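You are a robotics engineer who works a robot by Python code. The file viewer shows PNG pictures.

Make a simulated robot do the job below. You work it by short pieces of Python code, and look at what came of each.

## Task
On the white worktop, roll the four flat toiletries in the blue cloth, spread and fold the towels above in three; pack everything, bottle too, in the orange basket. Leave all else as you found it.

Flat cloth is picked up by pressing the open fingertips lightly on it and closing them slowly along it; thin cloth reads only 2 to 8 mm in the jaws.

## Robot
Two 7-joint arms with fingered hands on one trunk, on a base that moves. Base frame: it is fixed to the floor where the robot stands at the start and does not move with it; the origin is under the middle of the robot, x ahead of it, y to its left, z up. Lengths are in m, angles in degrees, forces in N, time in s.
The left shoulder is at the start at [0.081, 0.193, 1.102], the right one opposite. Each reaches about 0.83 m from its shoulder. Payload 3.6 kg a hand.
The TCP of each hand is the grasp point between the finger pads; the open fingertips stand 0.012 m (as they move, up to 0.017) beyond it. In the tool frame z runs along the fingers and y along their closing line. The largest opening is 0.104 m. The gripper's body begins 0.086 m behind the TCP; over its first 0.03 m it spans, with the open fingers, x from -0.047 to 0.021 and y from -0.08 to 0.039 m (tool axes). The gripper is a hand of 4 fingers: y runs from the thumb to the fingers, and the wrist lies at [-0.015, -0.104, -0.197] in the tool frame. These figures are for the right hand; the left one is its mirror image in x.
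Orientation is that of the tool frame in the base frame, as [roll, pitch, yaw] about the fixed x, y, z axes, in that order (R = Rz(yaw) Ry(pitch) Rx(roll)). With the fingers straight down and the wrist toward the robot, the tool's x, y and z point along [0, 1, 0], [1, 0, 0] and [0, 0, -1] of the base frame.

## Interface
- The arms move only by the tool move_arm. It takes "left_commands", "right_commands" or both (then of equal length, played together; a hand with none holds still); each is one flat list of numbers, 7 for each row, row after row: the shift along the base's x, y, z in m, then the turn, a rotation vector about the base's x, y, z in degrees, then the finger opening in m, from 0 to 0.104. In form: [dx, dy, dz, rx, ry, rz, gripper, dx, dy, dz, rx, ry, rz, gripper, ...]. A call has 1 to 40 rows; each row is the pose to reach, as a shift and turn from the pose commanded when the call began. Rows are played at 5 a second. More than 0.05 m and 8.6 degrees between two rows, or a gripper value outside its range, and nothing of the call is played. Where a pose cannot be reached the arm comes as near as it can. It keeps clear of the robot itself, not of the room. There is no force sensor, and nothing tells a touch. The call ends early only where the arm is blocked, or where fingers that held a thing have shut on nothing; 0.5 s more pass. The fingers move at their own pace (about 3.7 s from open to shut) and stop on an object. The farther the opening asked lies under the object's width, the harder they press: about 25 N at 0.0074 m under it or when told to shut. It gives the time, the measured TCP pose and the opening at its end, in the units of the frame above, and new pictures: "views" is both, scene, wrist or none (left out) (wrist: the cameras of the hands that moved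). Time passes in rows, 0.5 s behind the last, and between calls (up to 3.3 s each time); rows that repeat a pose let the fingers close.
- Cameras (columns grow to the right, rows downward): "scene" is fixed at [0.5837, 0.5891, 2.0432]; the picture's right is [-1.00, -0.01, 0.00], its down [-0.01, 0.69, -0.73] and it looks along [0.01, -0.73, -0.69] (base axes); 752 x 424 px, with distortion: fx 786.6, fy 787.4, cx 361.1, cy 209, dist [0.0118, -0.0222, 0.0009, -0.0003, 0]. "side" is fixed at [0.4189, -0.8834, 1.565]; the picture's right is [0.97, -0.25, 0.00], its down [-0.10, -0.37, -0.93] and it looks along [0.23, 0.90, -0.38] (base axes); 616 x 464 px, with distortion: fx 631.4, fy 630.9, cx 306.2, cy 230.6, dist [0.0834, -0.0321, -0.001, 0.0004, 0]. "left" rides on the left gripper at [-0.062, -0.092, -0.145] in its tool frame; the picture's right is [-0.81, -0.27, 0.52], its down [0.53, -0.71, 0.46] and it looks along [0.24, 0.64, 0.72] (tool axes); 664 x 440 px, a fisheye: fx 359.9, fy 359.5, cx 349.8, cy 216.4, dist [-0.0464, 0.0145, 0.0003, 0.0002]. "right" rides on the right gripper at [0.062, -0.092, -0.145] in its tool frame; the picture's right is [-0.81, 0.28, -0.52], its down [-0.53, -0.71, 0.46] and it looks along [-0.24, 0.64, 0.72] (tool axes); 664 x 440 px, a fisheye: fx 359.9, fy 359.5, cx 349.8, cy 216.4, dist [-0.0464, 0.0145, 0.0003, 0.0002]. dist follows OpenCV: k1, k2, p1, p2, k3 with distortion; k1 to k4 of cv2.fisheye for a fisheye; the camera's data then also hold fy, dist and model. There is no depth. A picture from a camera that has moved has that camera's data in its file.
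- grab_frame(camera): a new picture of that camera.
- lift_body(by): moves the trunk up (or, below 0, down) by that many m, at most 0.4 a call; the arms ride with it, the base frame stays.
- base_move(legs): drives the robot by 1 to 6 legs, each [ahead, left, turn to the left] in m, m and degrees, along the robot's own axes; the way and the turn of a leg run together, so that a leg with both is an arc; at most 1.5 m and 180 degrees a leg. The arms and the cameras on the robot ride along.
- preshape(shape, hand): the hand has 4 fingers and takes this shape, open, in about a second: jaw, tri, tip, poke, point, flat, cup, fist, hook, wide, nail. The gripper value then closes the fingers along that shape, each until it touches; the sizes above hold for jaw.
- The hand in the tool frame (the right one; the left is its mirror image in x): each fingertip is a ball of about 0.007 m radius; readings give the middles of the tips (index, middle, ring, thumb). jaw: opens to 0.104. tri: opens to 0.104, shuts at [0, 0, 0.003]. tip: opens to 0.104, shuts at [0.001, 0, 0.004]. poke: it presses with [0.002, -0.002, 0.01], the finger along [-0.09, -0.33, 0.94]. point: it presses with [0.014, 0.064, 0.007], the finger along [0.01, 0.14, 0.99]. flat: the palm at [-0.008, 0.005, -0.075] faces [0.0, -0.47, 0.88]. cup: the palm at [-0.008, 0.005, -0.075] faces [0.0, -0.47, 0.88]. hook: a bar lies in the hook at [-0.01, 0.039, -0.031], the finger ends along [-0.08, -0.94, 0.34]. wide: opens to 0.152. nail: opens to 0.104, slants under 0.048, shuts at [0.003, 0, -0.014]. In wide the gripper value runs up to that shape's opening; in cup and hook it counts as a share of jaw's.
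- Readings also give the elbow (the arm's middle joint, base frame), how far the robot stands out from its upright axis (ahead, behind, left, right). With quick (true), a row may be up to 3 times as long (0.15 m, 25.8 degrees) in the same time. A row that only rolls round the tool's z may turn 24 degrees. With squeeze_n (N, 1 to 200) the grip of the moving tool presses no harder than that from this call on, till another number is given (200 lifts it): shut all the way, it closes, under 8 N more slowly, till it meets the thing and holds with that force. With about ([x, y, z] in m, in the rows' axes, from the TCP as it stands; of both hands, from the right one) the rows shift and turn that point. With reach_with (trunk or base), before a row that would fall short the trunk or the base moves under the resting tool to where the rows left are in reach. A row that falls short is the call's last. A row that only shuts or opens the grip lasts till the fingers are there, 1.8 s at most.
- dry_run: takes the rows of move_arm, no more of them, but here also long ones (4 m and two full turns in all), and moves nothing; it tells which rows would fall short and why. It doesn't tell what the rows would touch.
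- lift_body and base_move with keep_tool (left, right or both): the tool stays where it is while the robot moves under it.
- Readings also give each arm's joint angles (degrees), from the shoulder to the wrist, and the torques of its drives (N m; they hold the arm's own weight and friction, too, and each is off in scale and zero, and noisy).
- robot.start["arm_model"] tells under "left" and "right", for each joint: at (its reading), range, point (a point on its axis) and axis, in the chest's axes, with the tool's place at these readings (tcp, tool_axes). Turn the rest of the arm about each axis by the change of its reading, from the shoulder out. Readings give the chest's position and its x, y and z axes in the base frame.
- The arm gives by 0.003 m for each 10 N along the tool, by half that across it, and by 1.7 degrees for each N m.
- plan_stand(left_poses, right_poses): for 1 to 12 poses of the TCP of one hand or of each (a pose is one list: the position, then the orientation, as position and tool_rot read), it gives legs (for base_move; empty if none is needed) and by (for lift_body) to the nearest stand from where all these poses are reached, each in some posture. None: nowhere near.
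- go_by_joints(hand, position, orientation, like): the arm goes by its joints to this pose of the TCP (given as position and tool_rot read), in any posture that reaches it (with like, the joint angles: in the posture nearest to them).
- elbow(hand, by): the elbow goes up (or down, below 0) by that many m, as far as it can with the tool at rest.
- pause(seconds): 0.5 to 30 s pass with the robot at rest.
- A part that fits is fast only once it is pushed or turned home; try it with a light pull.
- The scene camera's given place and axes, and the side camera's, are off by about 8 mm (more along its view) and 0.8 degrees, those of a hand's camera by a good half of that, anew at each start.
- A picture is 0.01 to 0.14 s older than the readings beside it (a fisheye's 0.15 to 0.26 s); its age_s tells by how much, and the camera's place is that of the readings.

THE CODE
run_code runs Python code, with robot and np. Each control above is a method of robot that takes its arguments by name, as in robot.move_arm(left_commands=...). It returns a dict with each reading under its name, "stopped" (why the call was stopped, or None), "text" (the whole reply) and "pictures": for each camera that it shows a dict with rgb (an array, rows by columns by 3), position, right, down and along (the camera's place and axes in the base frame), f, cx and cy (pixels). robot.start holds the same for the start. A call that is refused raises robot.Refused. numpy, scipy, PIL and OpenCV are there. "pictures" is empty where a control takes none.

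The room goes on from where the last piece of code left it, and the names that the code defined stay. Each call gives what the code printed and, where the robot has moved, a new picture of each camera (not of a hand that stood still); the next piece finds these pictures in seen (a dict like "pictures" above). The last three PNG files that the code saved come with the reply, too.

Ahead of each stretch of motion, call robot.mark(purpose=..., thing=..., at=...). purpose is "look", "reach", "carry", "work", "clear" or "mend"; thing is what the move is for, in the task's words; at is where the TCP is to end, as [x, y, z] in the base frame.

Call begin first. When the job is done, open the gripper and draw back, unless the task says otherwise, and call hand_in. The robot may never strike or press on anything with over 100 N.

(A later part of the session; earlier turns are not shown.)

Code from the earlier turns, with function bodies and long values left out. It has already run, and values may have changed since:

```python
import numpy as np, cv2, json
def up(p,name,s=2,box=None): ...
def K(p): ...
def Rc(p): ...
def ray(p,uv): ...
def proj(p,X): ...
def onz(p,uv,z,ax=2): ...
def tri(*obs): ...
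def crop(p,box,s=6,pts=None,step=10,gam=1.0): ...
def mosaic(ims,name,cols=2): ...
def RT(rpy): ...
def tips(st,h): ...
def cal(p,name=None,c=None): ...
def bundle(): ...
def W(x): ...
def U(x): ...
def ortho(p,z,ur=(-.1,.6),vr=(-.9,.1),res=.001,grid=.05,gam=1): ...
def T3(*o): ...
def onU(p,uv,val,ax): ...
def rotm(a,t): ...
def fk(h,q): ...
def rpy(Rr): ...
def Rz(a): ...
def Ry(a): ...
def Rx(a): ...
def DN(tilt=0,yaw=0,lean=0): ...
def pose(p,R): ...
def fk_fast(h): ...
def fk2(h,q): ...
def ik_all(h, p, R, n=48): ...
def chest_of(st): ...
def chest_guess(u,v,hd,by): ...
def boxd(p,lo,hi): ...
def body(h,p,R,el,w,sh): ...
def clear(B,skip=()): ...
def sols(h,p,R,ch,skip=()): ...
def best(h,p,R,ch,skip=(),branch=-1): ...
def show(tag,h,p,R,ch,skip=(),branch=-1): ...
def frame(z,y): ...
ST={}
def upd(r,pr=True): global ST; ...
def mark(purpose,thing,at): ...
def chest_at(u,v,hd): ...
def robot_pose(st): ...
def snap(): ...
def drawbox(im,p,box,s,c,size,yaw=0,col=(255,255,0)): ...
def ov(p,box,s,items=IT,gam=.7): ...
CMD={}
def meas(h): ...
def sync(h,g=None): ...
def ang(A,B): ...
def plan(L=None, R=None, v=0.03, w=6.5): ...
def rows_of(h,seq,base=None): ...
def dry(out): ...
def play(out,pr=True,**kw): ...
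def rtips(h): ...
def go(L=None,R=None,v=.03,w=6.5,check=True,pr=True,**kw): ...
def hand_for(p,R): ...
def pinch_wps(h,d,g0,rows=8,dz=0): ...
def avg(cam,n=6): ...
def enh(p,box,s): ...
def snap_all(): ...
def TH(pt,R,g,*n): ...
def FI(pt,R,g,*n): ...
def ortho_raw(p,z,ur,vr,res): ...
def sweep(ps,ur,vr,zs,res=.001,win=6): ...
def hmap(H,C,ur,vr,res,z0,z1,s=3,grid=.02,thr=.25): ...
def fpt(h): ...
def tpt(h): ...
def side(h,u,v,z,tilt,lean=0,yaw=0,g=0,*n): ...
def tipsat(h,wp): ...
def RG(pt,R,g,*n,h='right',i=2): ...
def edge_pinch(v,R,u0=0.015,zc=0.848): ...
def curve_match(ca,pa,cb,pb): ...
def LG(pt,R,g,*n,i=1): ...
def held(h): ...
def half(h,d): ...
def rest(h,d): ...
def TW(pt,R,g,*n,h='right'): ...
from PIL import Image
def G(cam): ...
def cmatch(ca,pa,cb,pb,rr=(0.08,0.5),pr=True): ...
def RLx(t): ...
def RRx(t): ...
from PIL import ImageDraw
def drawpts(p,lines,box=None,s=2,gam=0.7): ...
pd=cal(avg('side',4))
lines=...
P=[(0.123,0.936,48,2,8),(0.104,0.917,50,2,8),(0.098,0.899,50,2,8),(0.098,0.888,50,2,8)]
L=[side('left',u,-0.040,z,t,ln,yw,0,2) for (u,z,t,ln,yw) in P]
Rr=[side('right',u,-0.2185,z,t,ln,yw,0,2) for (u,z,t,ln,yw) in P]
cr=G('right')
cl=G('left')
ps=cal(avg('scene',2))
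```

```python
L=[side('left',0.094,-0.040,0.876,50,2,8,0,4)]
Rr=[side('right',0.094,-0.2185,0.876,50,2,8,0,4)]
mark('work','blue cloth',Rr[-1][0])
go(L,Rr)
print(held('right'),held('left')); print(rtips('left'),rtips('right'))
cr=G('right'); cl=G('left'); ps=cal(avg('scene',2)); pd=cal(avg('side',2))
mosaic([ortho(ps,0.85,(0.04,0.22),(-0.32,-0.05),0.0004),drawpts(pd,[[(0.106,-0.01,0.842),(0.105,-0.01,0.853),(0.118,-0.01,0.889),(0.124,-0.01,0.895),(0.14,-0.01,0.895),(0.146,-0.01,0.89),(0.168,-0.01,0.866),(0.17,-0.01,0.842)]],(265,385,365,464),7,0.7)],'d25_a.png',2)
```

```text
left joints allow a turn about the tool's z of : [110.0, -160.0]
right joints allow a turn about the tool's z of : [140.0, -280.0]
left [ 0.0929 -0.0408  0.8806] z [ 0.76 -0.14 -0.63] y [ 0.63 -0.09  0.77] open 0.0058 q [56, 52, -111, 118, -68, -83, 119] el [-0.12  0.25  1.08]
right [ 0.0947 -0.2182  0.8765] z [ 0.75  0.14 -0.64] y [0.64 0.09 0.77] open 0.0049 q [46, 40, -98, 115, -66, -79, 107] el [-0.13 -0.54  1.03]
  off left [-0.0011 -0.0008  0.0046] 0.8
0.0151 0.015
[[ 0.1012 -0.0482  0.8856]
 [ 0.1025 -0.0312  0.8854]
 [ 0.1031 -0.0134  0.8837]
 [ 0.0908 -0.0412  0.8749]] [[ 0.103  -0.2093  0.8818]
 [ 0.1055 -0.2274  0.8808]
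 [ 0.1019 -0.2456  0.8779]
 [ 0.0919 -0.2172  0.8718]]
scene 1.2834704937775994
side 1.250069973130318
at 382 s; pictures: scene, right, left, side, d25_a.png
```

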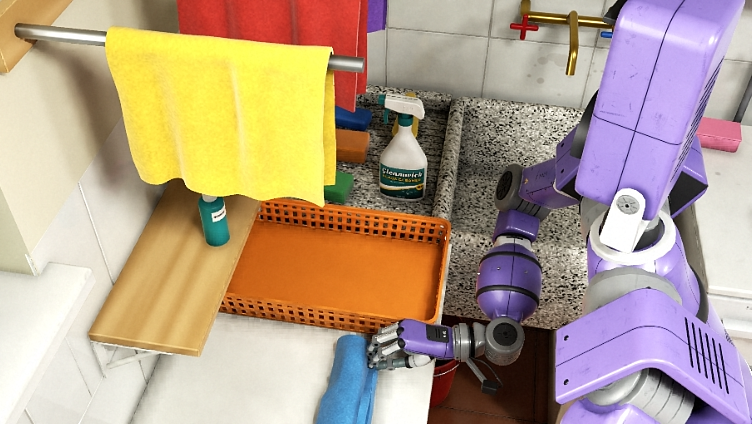

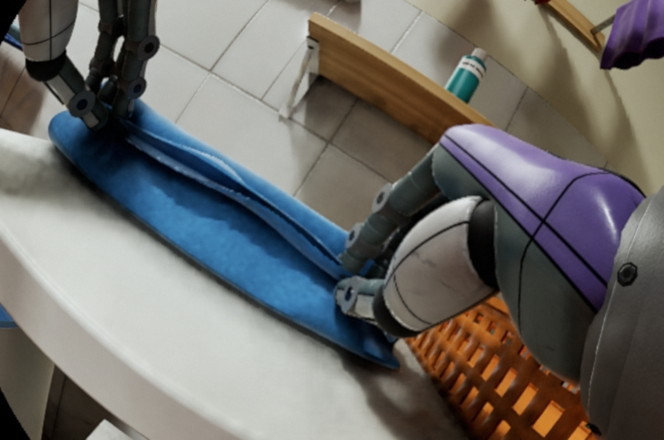

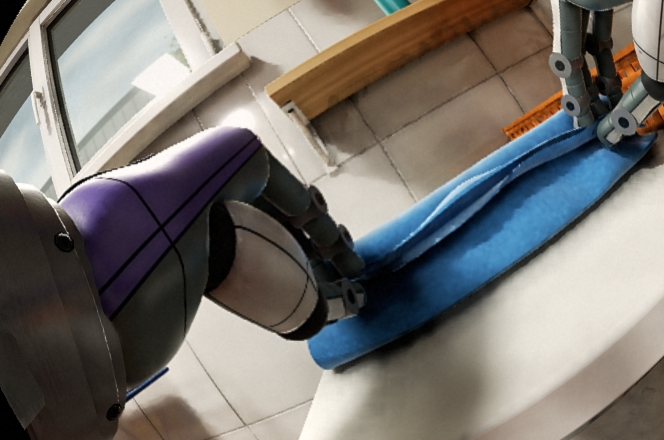

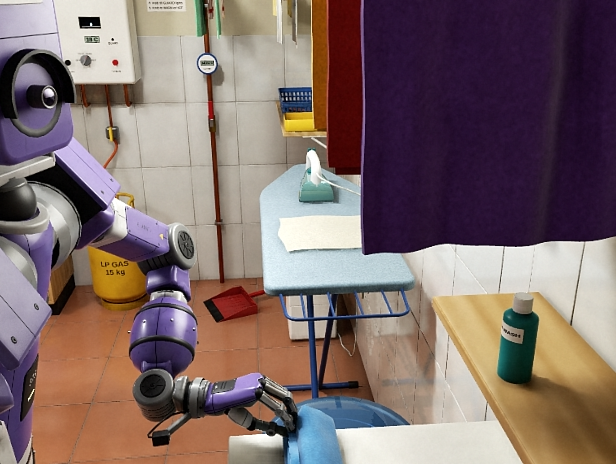

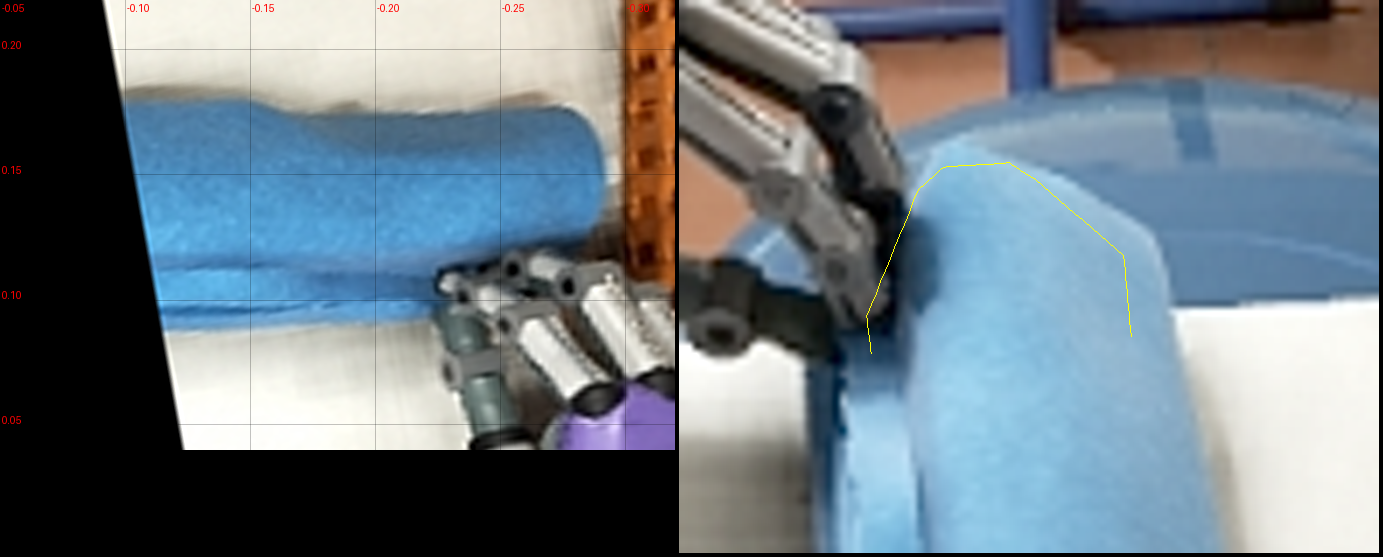

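```python
RL5=DN(50,-8,-2); RR5=DN(50,8,2)
L=[TW((0.090,-0.041,0.874),RL5,0.004,1,h='left'),TW((0.086,-0.041,0.873),RL5,0.026,5,h='left')]
Rr=[TW((0.091,-0.218,0.869),RR5,0.004,1),TW((0.086,-0.218,0.869),RR5,0.026,5)]
mark('clear','blue cloth',Rr[-1][0])
go(L,Rr)
print(rtips('left'),rtips('right'))
cr=G('right'); cl=G('left'); ps=cal(avg('scene',2)); pd=cal(avg('side',2))
hull=[(0.106,-0.01,0.842),(0.105,-0.01,0.853),(0.118,-0.01,0.889),(0.124,-0.01,0.895),(0.14,-0.01,0.895),(0.146,-0.01,0.89),(0.168,-0.01,0.866),(0.17,-0.01,0.842)]
mosaic([ortho(ps,0.87,(0.04,0.22),(-0.32,-0.05),0.0004),drawpts(pd,[hull],(265,385,365,464),7,0.7)],'d26_a.png',2)
```

```text
left joints allow a turn about the tool's z of : [110.0, -160.0]
right joints allow a turn about the tool's z of : [140.0, -290.0]
left [ 0.0972 -0.0421  0.8908] z [ 0.75 -0.14 -0.64] y [ 0.64 -0.09  0.77] open 0.0244 q [57, 53, -110, 121, -66, -82, 118] el [-0.12  0.26  1.09]
right [ 0.0979 -0.2166  0.8872] z [ 0.75  0.14 -0.64] y [0.64 0.09 0.77] open 0.0235 q [47, 40, -97, 117, -65, -79, 106] el [-0.13 -0.54  1.03]
[[ 0.1115 -0.0505  0.9028]
 [ 0.1146 -0.0341  0.9028]
 [ 0.1151 -0.016   0.9059]
 [ 0.086  -0.0406  0.8731]] [[ 0.1127 -0.2083  0.8999]
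 [ 0.1159 -0.2246  0.8997]
 [ 0.1149 -0.2423  0.9015]
 [ 0.0868 -0.2183  0.8697]]
scene 1.2845493777599357
side 1.252047880280639
at 384 s; pictures: scene, right, left, side, d26_a.png
```

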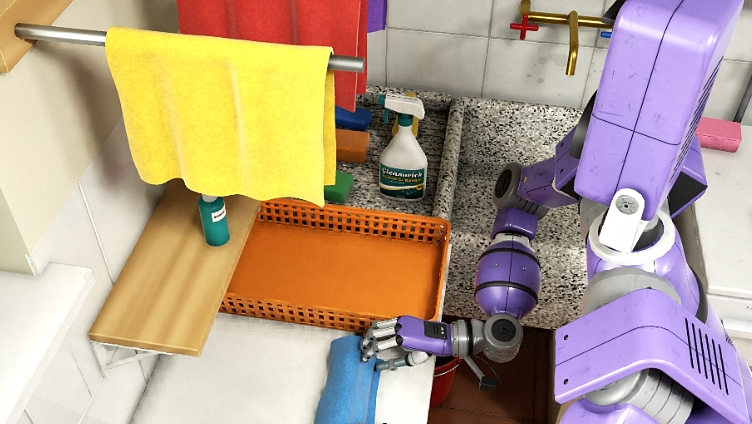

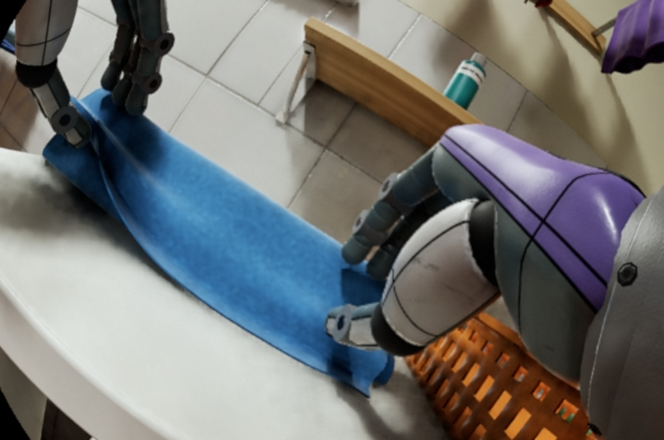

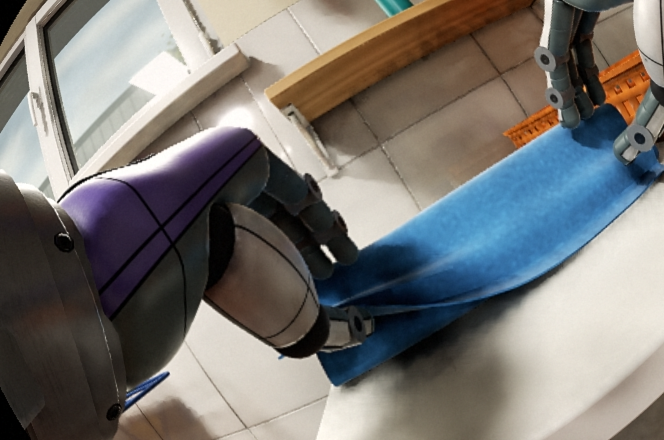

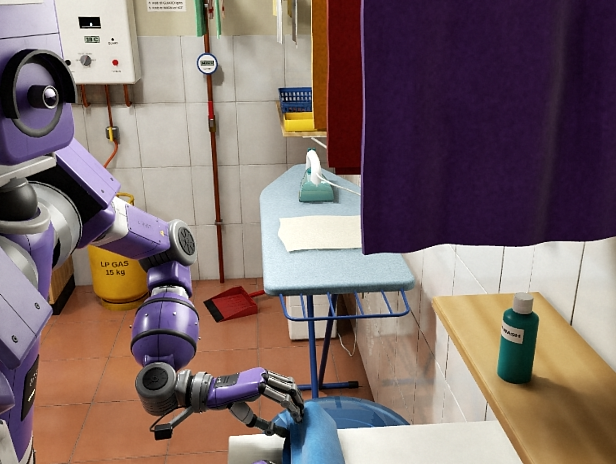

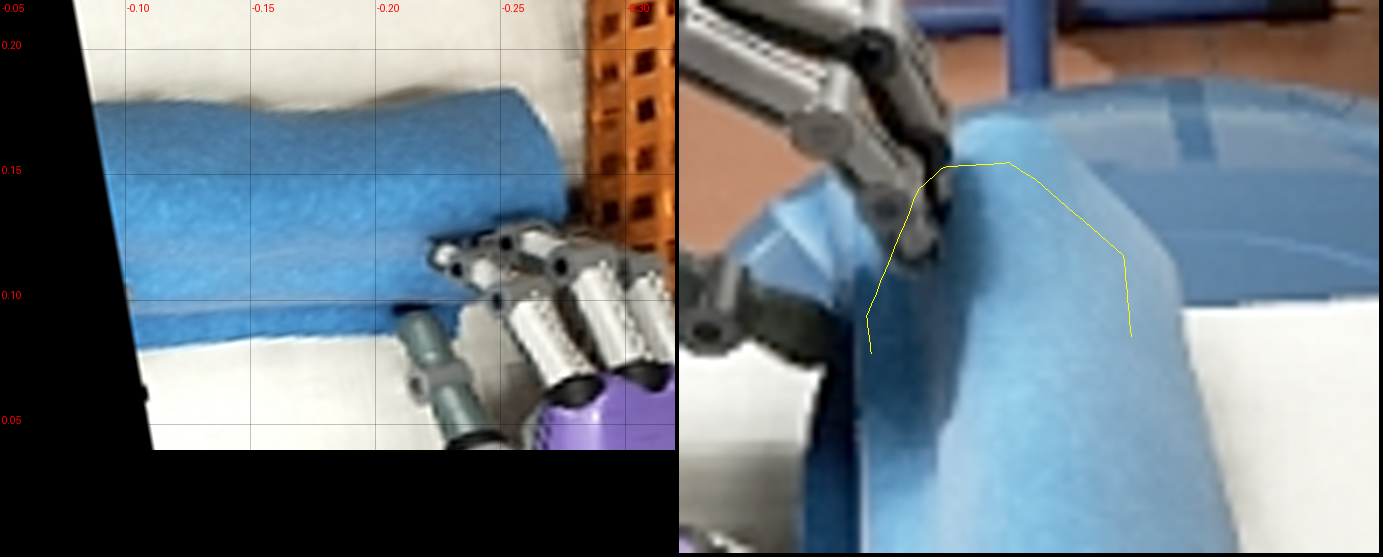

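```python
r=robot.grab_frame(camera='scene')
print(r['text'][:1500])
print(r.keys())
mosaic([ortho(ps,0.845,(-0.03,0.47),(-0.62,-0.25),0.0007),ortho(ps,0.90,(-0.03,0.47),(-0.62,-0.25),0.0007)],'d27_a.png',2)
print(ST.keys())
```

```text
taken
dict_keys(['stopped', 'text', 'taken', 'pictures'])
dict_keys(['stopped', 'text', 'time', 'left_position', 'left_tool_rot', 'left_opening', 'left_shape', 'left_fingertips', 'left_joint angles', 'left_joint torques', 'left_elbow', 'right_position', 'right_tool_rot', 'right_opening', 'right_shape', 'right_fingertips', 'right_joint angles', 'right_joint torques', 'right_elbow', "left joints allow a turn about the tool's z of", "right joints allow a turn about the tool's z of", 'trunk travel left (down, up)', 'robot x, y, heading', 'stands out', 'chest position', 'chest axes'])
at 384 s; pictures: d27_a.png
```

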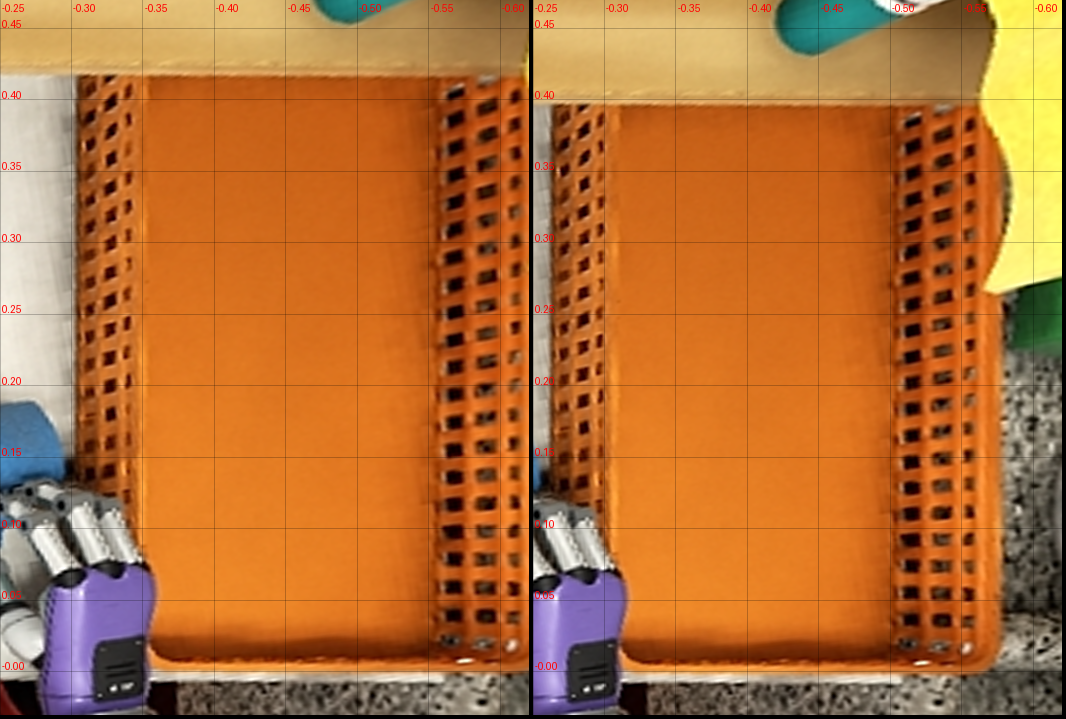

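```python
print(ST['stands out'],ST['robot x, y, heading'],ST['trunk travel left (down, up)'],chest_of(ST))
```

```text
[0.42, 0.26, 0.49, 0.44] [0.2058, -0.1139, -10.0] [-0.484, 0.052] (array([-0.2647, -0.1665,  1.2652]), array([[ 0.9494,  0.0078,  0.3138],
       [-0.0074,  1.    , -0.0024],
       [-0.3138,  0.    ,  0.9495]]))
at 384 s; pictures: none, as the robot has not moved
```

```python
def two(u,vc,z,sep,tilt,lean,yaw,g,*n):
    return side('left',u,vc+sep/2,z,tilt,lean,yaw,g,*n), side('right',u,vc-sep/2,z,tilt,lean,yaw,g,*n)
def test(seq):
    L=[s[0] for s in seq]; R=[s[1] for s in seq]
    out=plan(L,R,v=0.045,w=8); t=dry(out); 
    return t.split('left fingertips')[0][:700], len(out['left'])
for sep,lean,yaw in [(0.125,3,12),(0.125,6,15),(0.135,8,10)]:
    seq=[two(0.085,-0.13,0.90,0.17,45,2,8,0.05),two(0.135,-0.132,0.93,0.14,10,lean,yaw,0.1),two(0.135,-0.132,0.857,sep,0,lean,yaw,0.1)]
    print(sep,lean,yaw,'grip',test(seq))
    for uu in (0.135,0.25,0.33):
        s2=seq+[two(0.135,-0.132,0.935,sep,0,lean,yaw,0.1),two(uu,-0.435,0.935,sep,0,lean,yaw,0.1),two(uu,-0.435,0.86,sep,0,lean,yaw,0.1)]
        print('   ',uu,test(s2))
```

```text
0.125 3 12 grip ('every row is in reach\n', 8)
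    0.135 ('every row is in reach\n', 22)
    0.25 ('every row is in reach\n', 22)
    0.33 ('left hand would fall short: row 22, 23, 24 (row 22: joint 2 at its end (1 is at the shoulder); short by 0.008 m and 0.0 degrees; the last pose is in reach with the trunk moved by -0.05 m; with reach_with the robot looks for a place from which the rows are in reach)\n', 24)
0.125 6 15 grip ('every row is in reach\n', 8)
    0.135 ('every row is in reach\n', 22)
    0.25 ('every row is in reach\n', 22)
    0.33 ('left hand would fall short: row 23, 24 (row 23: joint 2 at its end (1 is at the shoulder); short by 0.038 m and 0.0 degrees; the last pose is in reach with the trunk moved by -0.15 m; with reach_with the robot looks for a place from which the rows are in reach)\n', 24)
0.135 8 10 grip ('every row is in reach\n', 8)
    0.135 ('every row is in reach\n', 22)
    0.25 ('every row is in reach\n', 22)
    0.33 ('left hand would fall short: row 23, 24 (row 23: joint 2 at its end (1 is at the shoulder); short by 0.019 m and 0.0 degrees; the last pose is in reach with the trunk moved by -0.15 m; with reach_with the robot looks for a place from which the rows are in reach)\n', 24)
at 384 s; pictures: scene, side
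```

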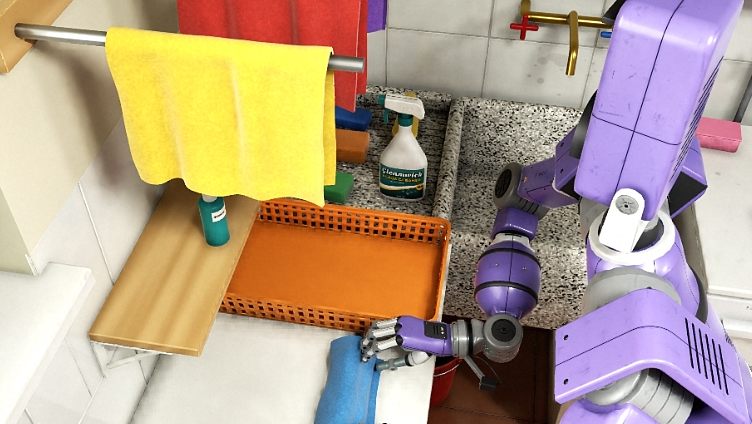

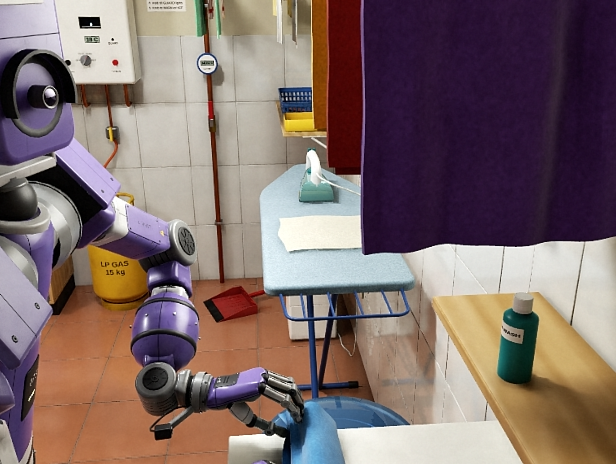

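```python
def RLs(t,ln=3,yw=12): return DN(t,-yw,-ln)
def RRs(t,ln=3,yw=12): return DN(t,yw,ln)
L=[TW((0.066,-0.041,0.870),RLs(49,2,9),0.045,4,h='left'),TW((0.068,-0.047,0.872),RLs(42,3,11),0.08,6,h='left'),TW((0.072,-0.054,0.872),RLs(18),0.104,5,h='left')]
Rr=[TW((0.070,-0.217,0.870),RRs(49,2,9),0.045,4),TW((0.068,-0.213,0.872),RRs(42,3,11),0.08,6),TW((0.073,-0.207,0.872),RRs(18),0.104,5)]
print(L[-1][0],Rr[-1][0])
mark('reach','roll (blue cloth with toiletries)',(0.136,-0.193,0.853))
go(L,Rr)
print(rtips('left'),rtips('right'))
cr=G('right'); cl=G('left'); ps=cal(avg('scene',2)); pd=cal(avg('side',2))
mosaic([ortho(cr,0.85,(0.04,0.22),(-0.30,0.03),0.0005),ortho(cl,0.85,(0.04,0.22),(-0.30,0.03),0.0005)],'d28_a.png',2)
```

```text
[ 0.1269 -0.0655  0.8934] [ 0.1279 -0.1955  0.8934]
left joints allow a turn about the tool's z of : [320.0, -90.0]
right joints allow a turn about the tool's z of : [90.0, -90.0]
left [ 0.1267 -0.0656  0.894 ] z [ 0.29 -0.11 -0.95] y [ 0.93 -0.2   0.31] open 0.1021 q [78, 54, -106, 130, -9, -65, 97] el [-0.07  0.26  1.15]
right [ 0.1278 -0.1951  0.8934] z [ 0.29  0.12 -0.95] y [0.93 0.2  0.31] open 0.1018 q [63, 40, -88, 126, -8, -73, 84] el [-0.07 -0.54  1.08]
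[[ 0.18   -0.0829  0.909 ]
 [ 0.1851 -0.067   0.9074]
 [ 0.1891 -0.0509  0.9106]
 [ 0.0713 -0.0543  0.874 ]] [[ 0.1813 -0.1776  0.909 ]
 [ 0.1865 -0.1938  0.9069]
 [ 0.1888 -0.2106  0.91  ]
 [ 0.0738 -0.2066  0.873 ]]
scene 1.2815259935768768
side 1.2512303608747575
at 388 s; pictures: scene, right, left, side, d28_a.png
```

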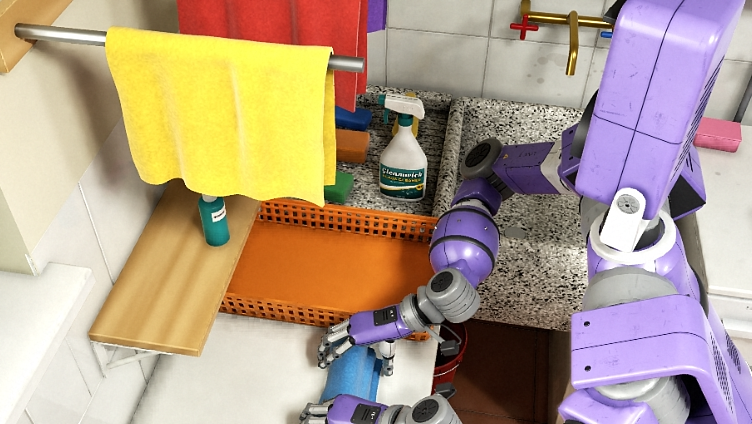

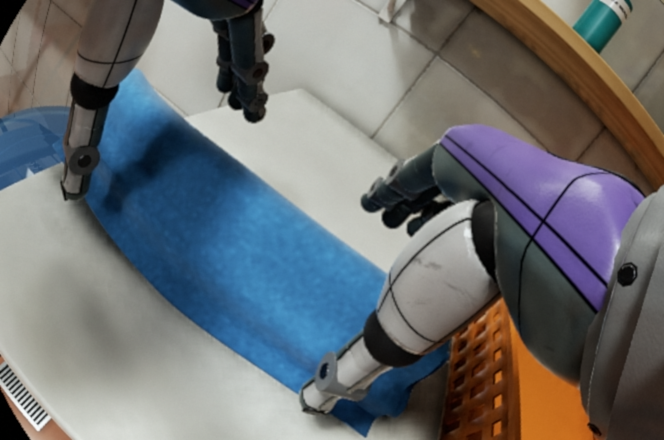

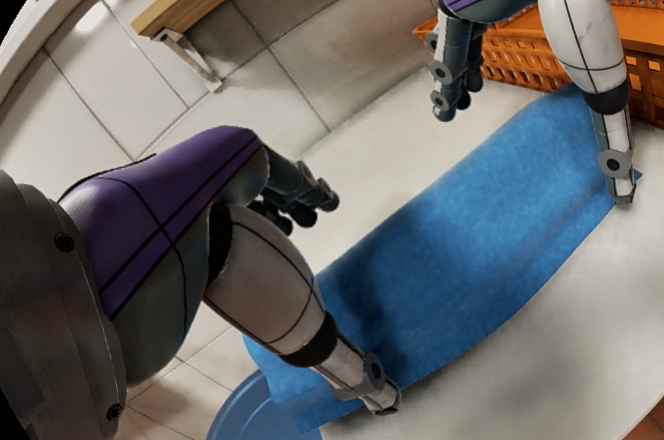

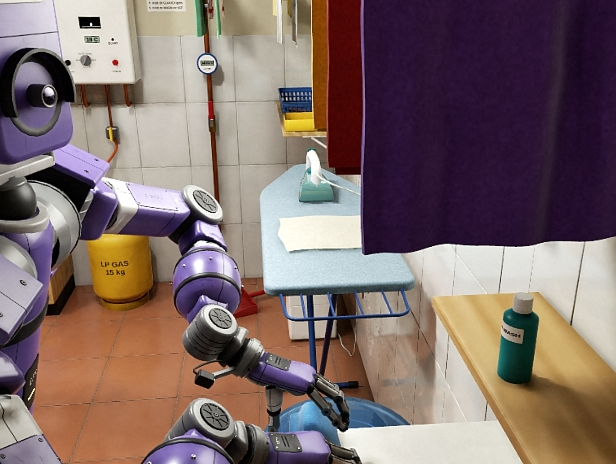

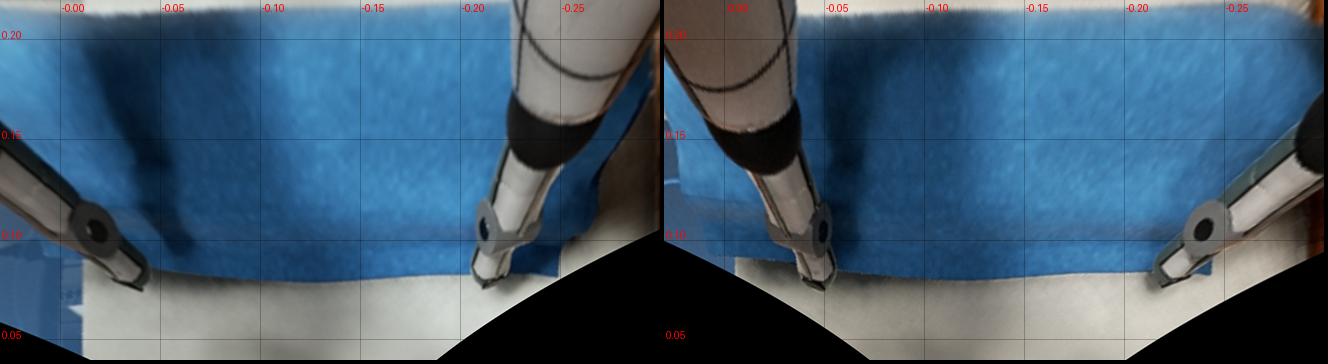

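```python
Pl=np.array([0.1335,-0.068,0.8535]); Pr=np.array([0.134,-0.193,0.8535])
L=[(Pl+[0,0,0.017],RLs(5),0.104,3),(Pl,RLs(1),0.104,3),(Pl+[0.002,0,0],RLs(1),0.085,3),(Pl+[0.002,0,0],RLs(1),0.0,1)]
Rr=[(Pr+[0,0,0.017],RRs(5),0.104,3),(Pr,RRs(1),0.104,3),(Pr+[0.002,0,0],RRs(1),0.085,3),(Pr+[0.002,0,0],RRs(1),0.0,1)]
go(L,Rr,squeeze_n=12)
print(rtips('left'),rtips('right'))
cr=G('right'); cl=G('left'); ps=cal(avg('scene',2))
```

```text
left joints allow a turn about the tool's z of : [50.0, -110.0]
right joints allow a turn about the tool's z of : [110.0, -50.0]
left [ 0.1354 -0.0683  0.8526] z [ 0.   -0.06 -1.  ] y [ 0.98 -0.2   0.01] open 0.0542 q [85, 48, -107, 119, 18, -59, 88] el [-0.03  0.24  1.16]
right [ 0.1366 -0.1925  0.8538] z [ 0.01  0.06 -1.  ] y [0.98 0.2  0.02] open 0.0531 q [68, 35, -87, 115, 16, -71, 77] el [-0.04 -0.52  1.09]
[[ 0.1705 -0.0821  0.8493]
 [ 0.1695 -0.064   0.848 ]
 [ 0.1686 -0.0482  0.8515]
 [ 0.0996 -0.062   0.8497]] [[ 0.1637 -0.1805  0.8511]
 [ 0.161  -0.1983  0.8491]
 [ 0.16   -0.2162  0.8523]
 [ 0.0922 -0.1981  0.8503]]
scene 1.2855383547437442
at 394 s; pictures: scene, right, left, side
```

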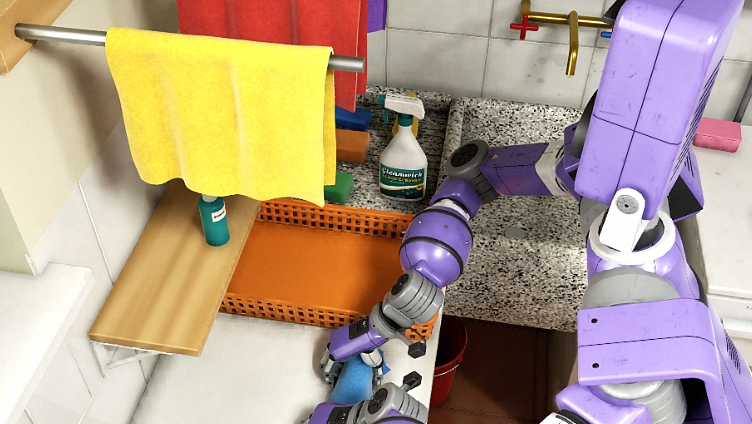

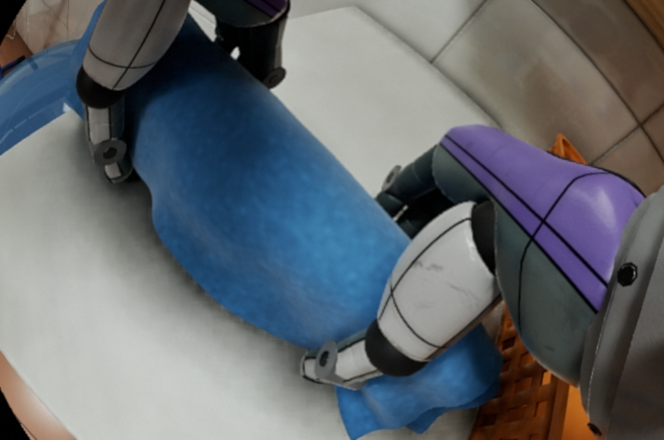

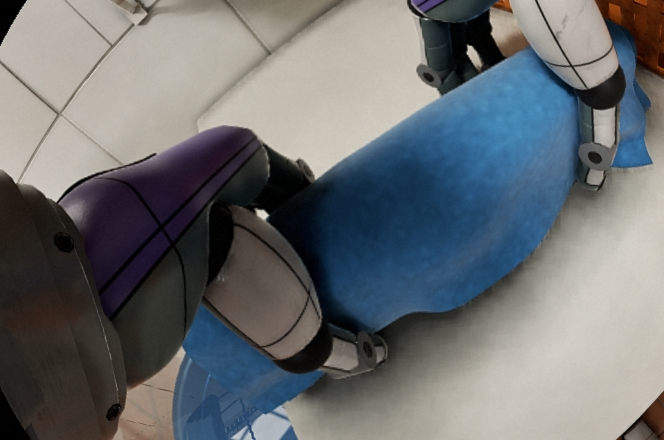

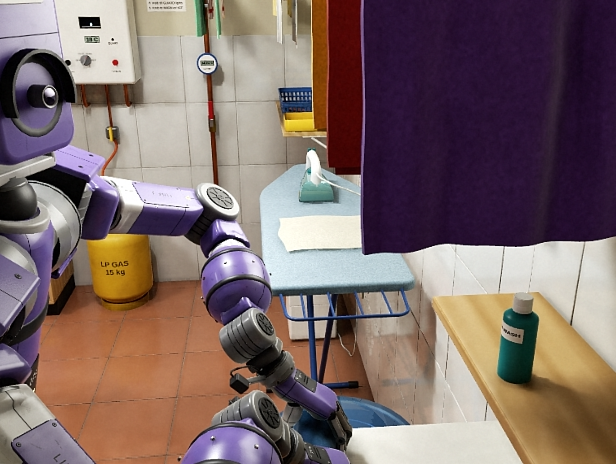

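```python
Pl=np.array(CMD['left'][0]); Pr=np.array(CMD['right'][0])
mark('carry','roll (blue cloth with toiletries)',(0.30,-0.494,0.858))
L=[(Pl+[0,0,0.012],None,0,3),(Pl+[0.012,0,0.082],None,0,6)]
Rr=[(Pr+[0,0,0.012],None,0,3),(Pr+[0.016,0,0.082],None,0,6)]
go(L,Rr,squeeze_n=12)
print(rtips('left'),rtips('right'))
cr=G('right'); cl=G('left'); ps=cal(avg('scene',2)); pd=cal(avg('side',2))
mosaic([crop(ps,(280,300,420,424),5,gam=.7),crop(pd,(250,360,390,464),5,gam=.6)],'d29_a.png',2)
```

```text
left joints allow a turn about the tool's z of : [40.0, -100.0]
right joints allow a turn about the tool's z of : [100.0, -230.0]
left [ 0.1479 -0.0683  0.9347] z [ 0.   -0.06 -1.  ] y [ 0.98 -0.2   0.01] open 0.0539 q [96, 50, -103, 126, 32, -64, 82] el [-0.03  0.25  1.2 ]
right [ 0.1525 -0.1926  0.9355] z [ 0.01  0.06 -1.  ] y [0.98 0.2  0.03] open 0.0531 q [77, 36, -81, 121, 28, -78, 74] el [-0.02 -0.52  1.12]
[[ 0.183  -0.0822  0.9313]
 [ 0.182  -0.064   0.9301]
 [ 0.1811 -0.0482  0.9336]
 [ 0.1121 -0.0622  0.9318]] [[ 0.1791 -0.1808  0.9324]
 [ 0.1769 -0.1983  0.9308]
 [ 0.176  -0.2152  0.9344]
 [ 0.1082 -0.1982  0.9319]]
scene 1.278264251304697
side 1.2510775862068966
at 396 s; pictures: scene, right, left, side, d29_a.png
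```

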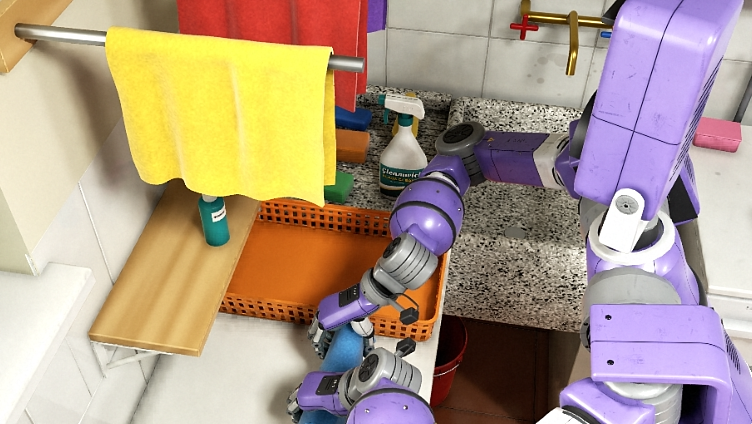

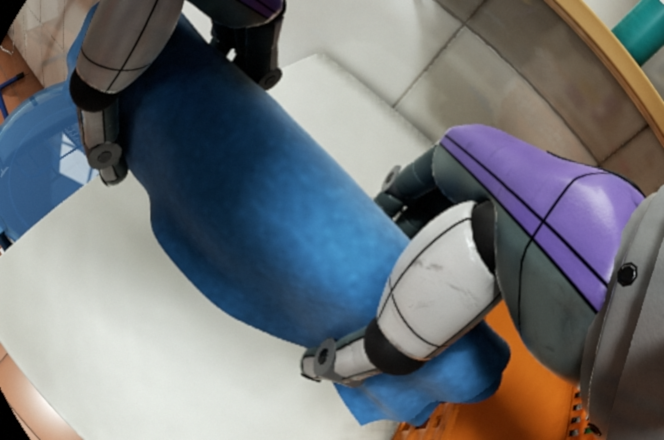

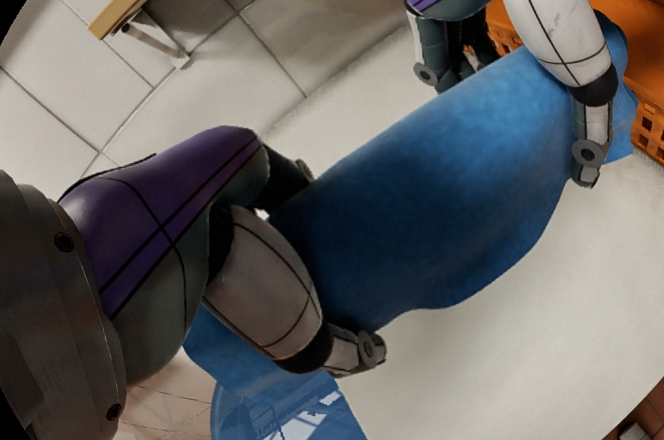

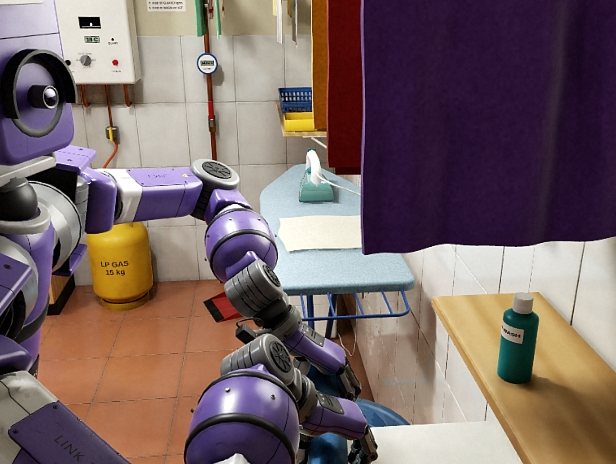

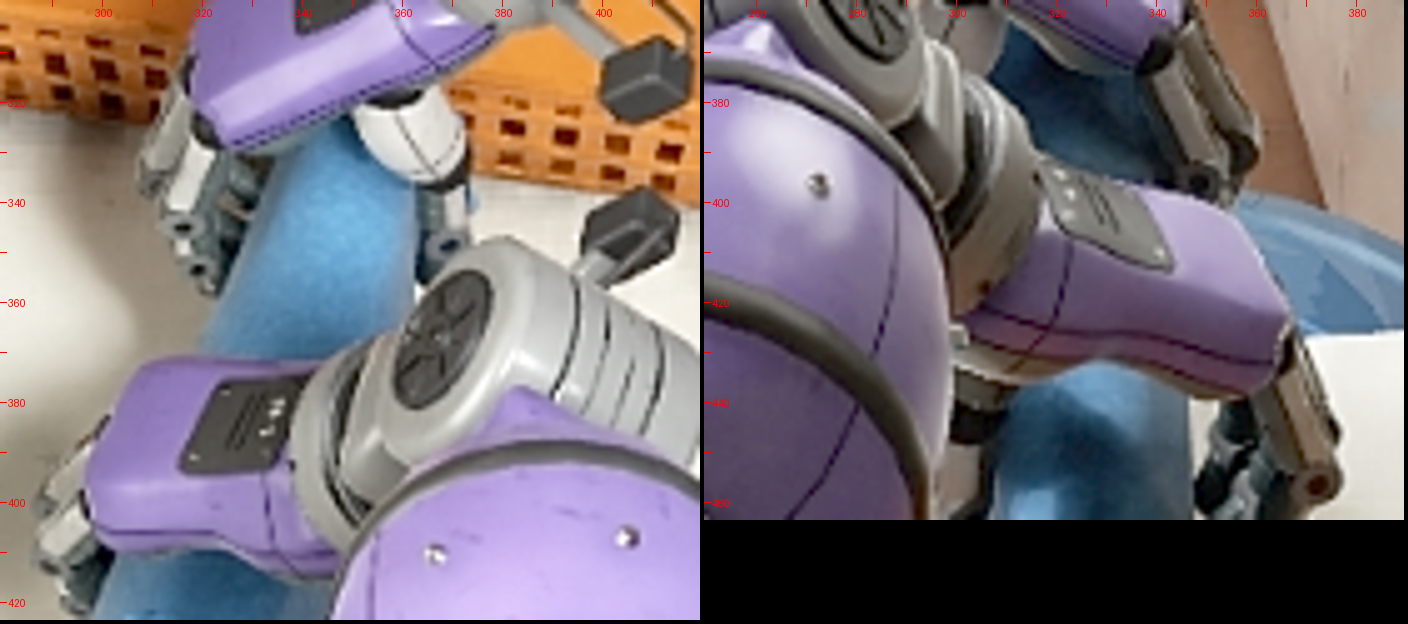

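```python
Pl=np.array(CMD['left'][0]); Pr=np.array(CMD['right'][0])
d1=np.array([0.045,-0.15,0.003]); d2=np.array([0.145,-0.301,-0.005])
ch=chest_of(ST)
for h,P_ in (('left',Pl),('right',Pr)):
    for d in (d1,d2,d2+[0,0,-0.075]):
        b=best(h,P_+d,CMD[h][1],ch)
        print(h,d,None if b is None else (np.round(b['el'],2),round(b['c'],3),b['k'],round(b['m'])))
L=[(Pl+d1,None,0,6),(Pl+d2,None,0,7)]; Rr=[(Pr+d1,None,0,6),(Pr+d2,None,0,7)]
go(L,Rr,squeeze_n=12)
print(rtips('left'),rtips('right'))
cr=G('right'); cl=G('left'); ps=cal(avg('scene',2)); pd=cal(avg('side',2))
```

```text
left [ 0.045 -0.15   0.003] (array([-0.05,  0.05,  1.01]), np.float64(0.116), 'shelf', 25)
left [ 0.145 -0.301 -0.005] (array([ 0.04, -0.08,  1.17]), np.float64(0.047), 'shelf', 9)
left [ 0.145 -0.301 -0.08 ] (array([ 0.  , -0.12,  1.13]), np.float64(-0.002), 'basket', 1)
right [ 0.045 -0.15   0.003] (array([-0.14, -0.44,  0.98]), np.float64(0.081), 'basket', 25)
right [ 0.145 -0.301 -0.005] (array([-0.07, -0.48,  1.03]), np.float64(0.044), 'shelf', 35)
right [ 0.145 -0.301 -0.08 ] (array([-0.08, -0.48,  1.02]), np.float64(-0.002), 'basket', 45)
left joints allow a turn about the tool's z of : [40.0, -20.0]
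right joints allow a turn about the tool's z of : [80.0, -60.0]
left [ 0.2914 -0.3695  0.93  ] z [-0.   -0.06 -1.  ] y [ 0.98 -0.2   0.01] open 0.0539 q [92, -15, -91, 46, 45, -58, 64] el [ 0.04 -0.08  1.18]
right [ 0.2977 -0.4936  0.9306] z [ 0.01  0.06 -1.  ] y [0.98 0.2  0.02] open 0.0528 q [83, 58, -77, 80, 75, -40, 12] el [-0.08 -0.61  1.18]
[[ 0.3268 -0.3815  0.9269]
 [ 0.3255 -0.3652  0.9253]
 [ 0.3247 -0.3494  0.9288]
 [ 0.2557 -0.3633  0.9272]] [[ 0.3242 -0.4819  0.9274]
 [ 0.3221 -0.4994  0.9258]
 [ 0.3211 -0.5163  0.9294]
 [ 0.2534 -0.4993  0.9271]]
scene 1.2749816004282082
side 1.245905405657561
at 400 s; pictures: scene, right, left, side
```

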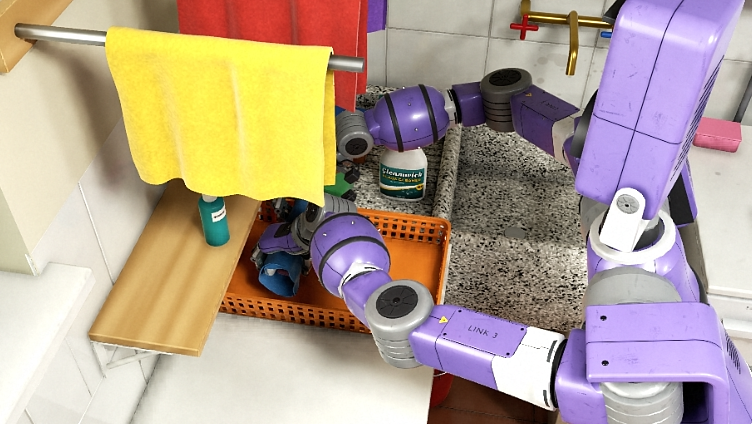

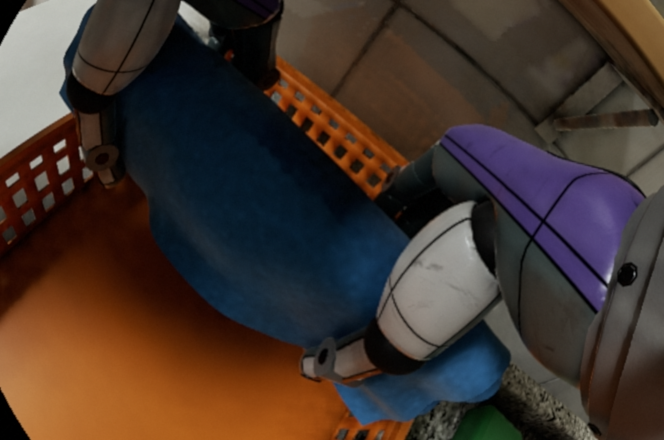

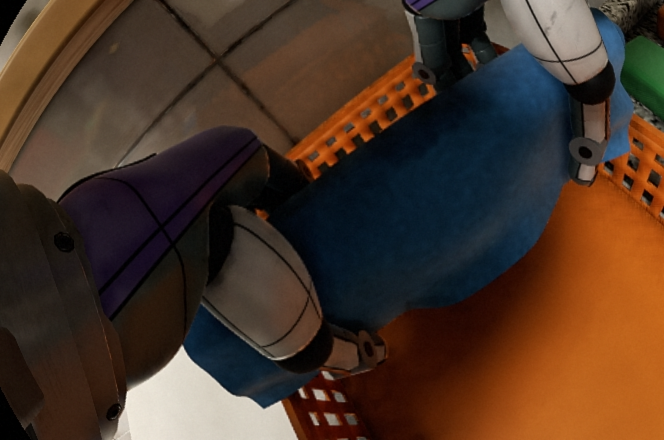

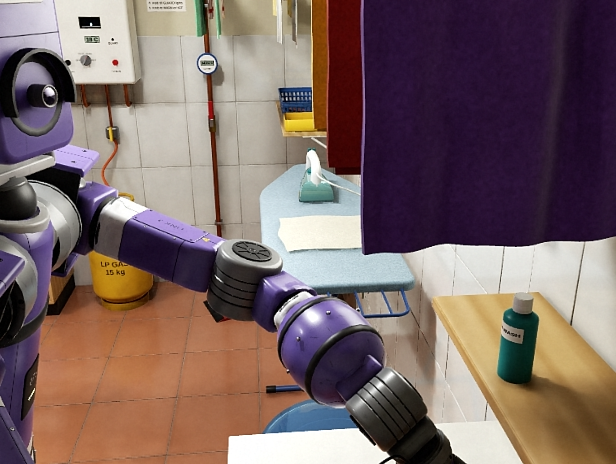

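```python
ps=cal(avg('scene',5))
dz=0.0765; du=0.156; dv=-0.301
IT={'bhead':([0.125+du,-0.083+dv,0.8485+dz],[0.038,0.102,0.013],0),'tube':([0.154+du,-0.0785+dv,0.8555+dz],[0.021,0.117,0.027],0),'green':([0.131+du,-0.114+dv,0.8815+dz],[0.026,0.19,0.023],0)}
rim=[(0.008,-0.309,0.9),(0.447,-0.309,0.9),(0.447,-0.565,0.9),(0.008,-0.565,0.9),(0.008,-0.309,0.9)]
flo=[(0.018,-0.319,0.845),(0.437,-0.319,0.845),(0.437,-0.555,0.845),(0.018,-0.555,0.845),(0.018,-0.319,0.845)]
mosaic([ov(ps,(235,230,325,320),8,IT,gam=0.5),crop(ps,(235,230,325,320),8,gam=.5)],'d30_a.png',2)
mosaic([drawpts(cr,[rim,flo],None,1.2,0.55),drawpts(cl,[rim,flo],None,1.2,0.55)],'d30_b.png',2)
```

```text
scene 1.2730412819483474
at 400 s; pictures: d30_a.png, d30_b.png
```

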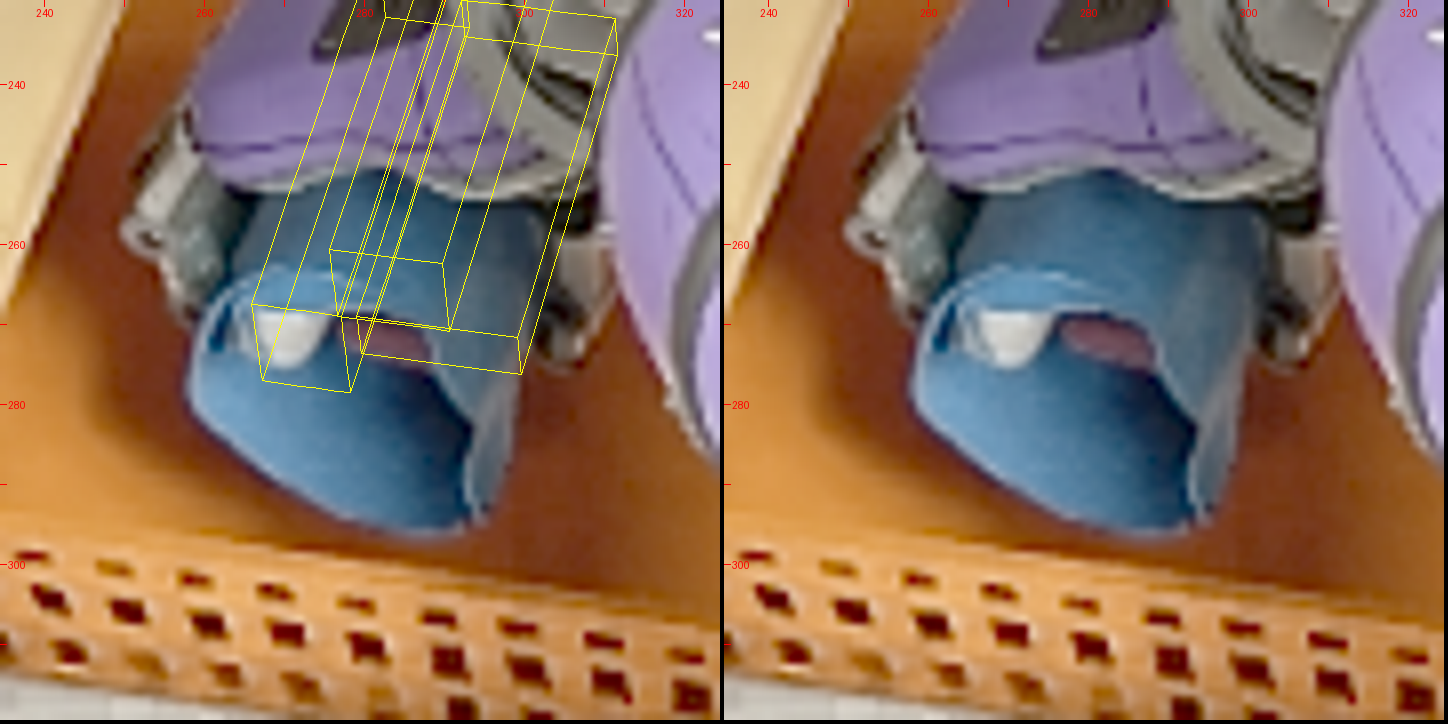

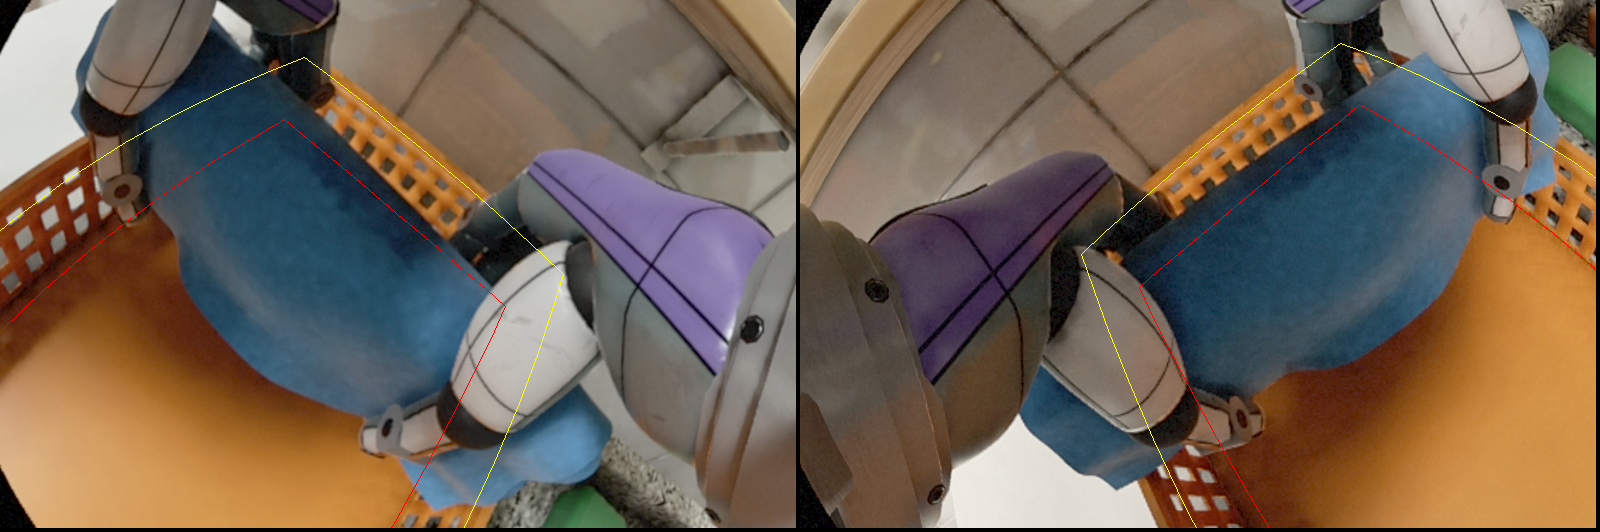

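```python
mosaic([ortho(ps,0.90,(-0.03,0.47),(-0.62,-0.25),0.0007,gam=.7),ortho(cl,0.90,(-0.03,0.47),(-0.62,-0.25),0.0007,gam=.55),ortho(cr,0.90,(-0.03,0.47),(-0.62,-0.25),0.0007,gam=.55)],'d31_a.png',3)
mosaic([ortho(ps,0.843,(-0.03,0.47),(-0.62,-0.25),0.0007,gam=.7),ortho(cl,0.843,(-0.03,0.47),(-0.62,-0.25),0.0007,gam=.55),ortho(cr,0.843,(-0.03,0.47),(-0.62,-0.25),0.0007,gam=.55)],'d31_b.png',3)
```

```text
at 400 s; pictures: d31_a.png, d31_b.png
```

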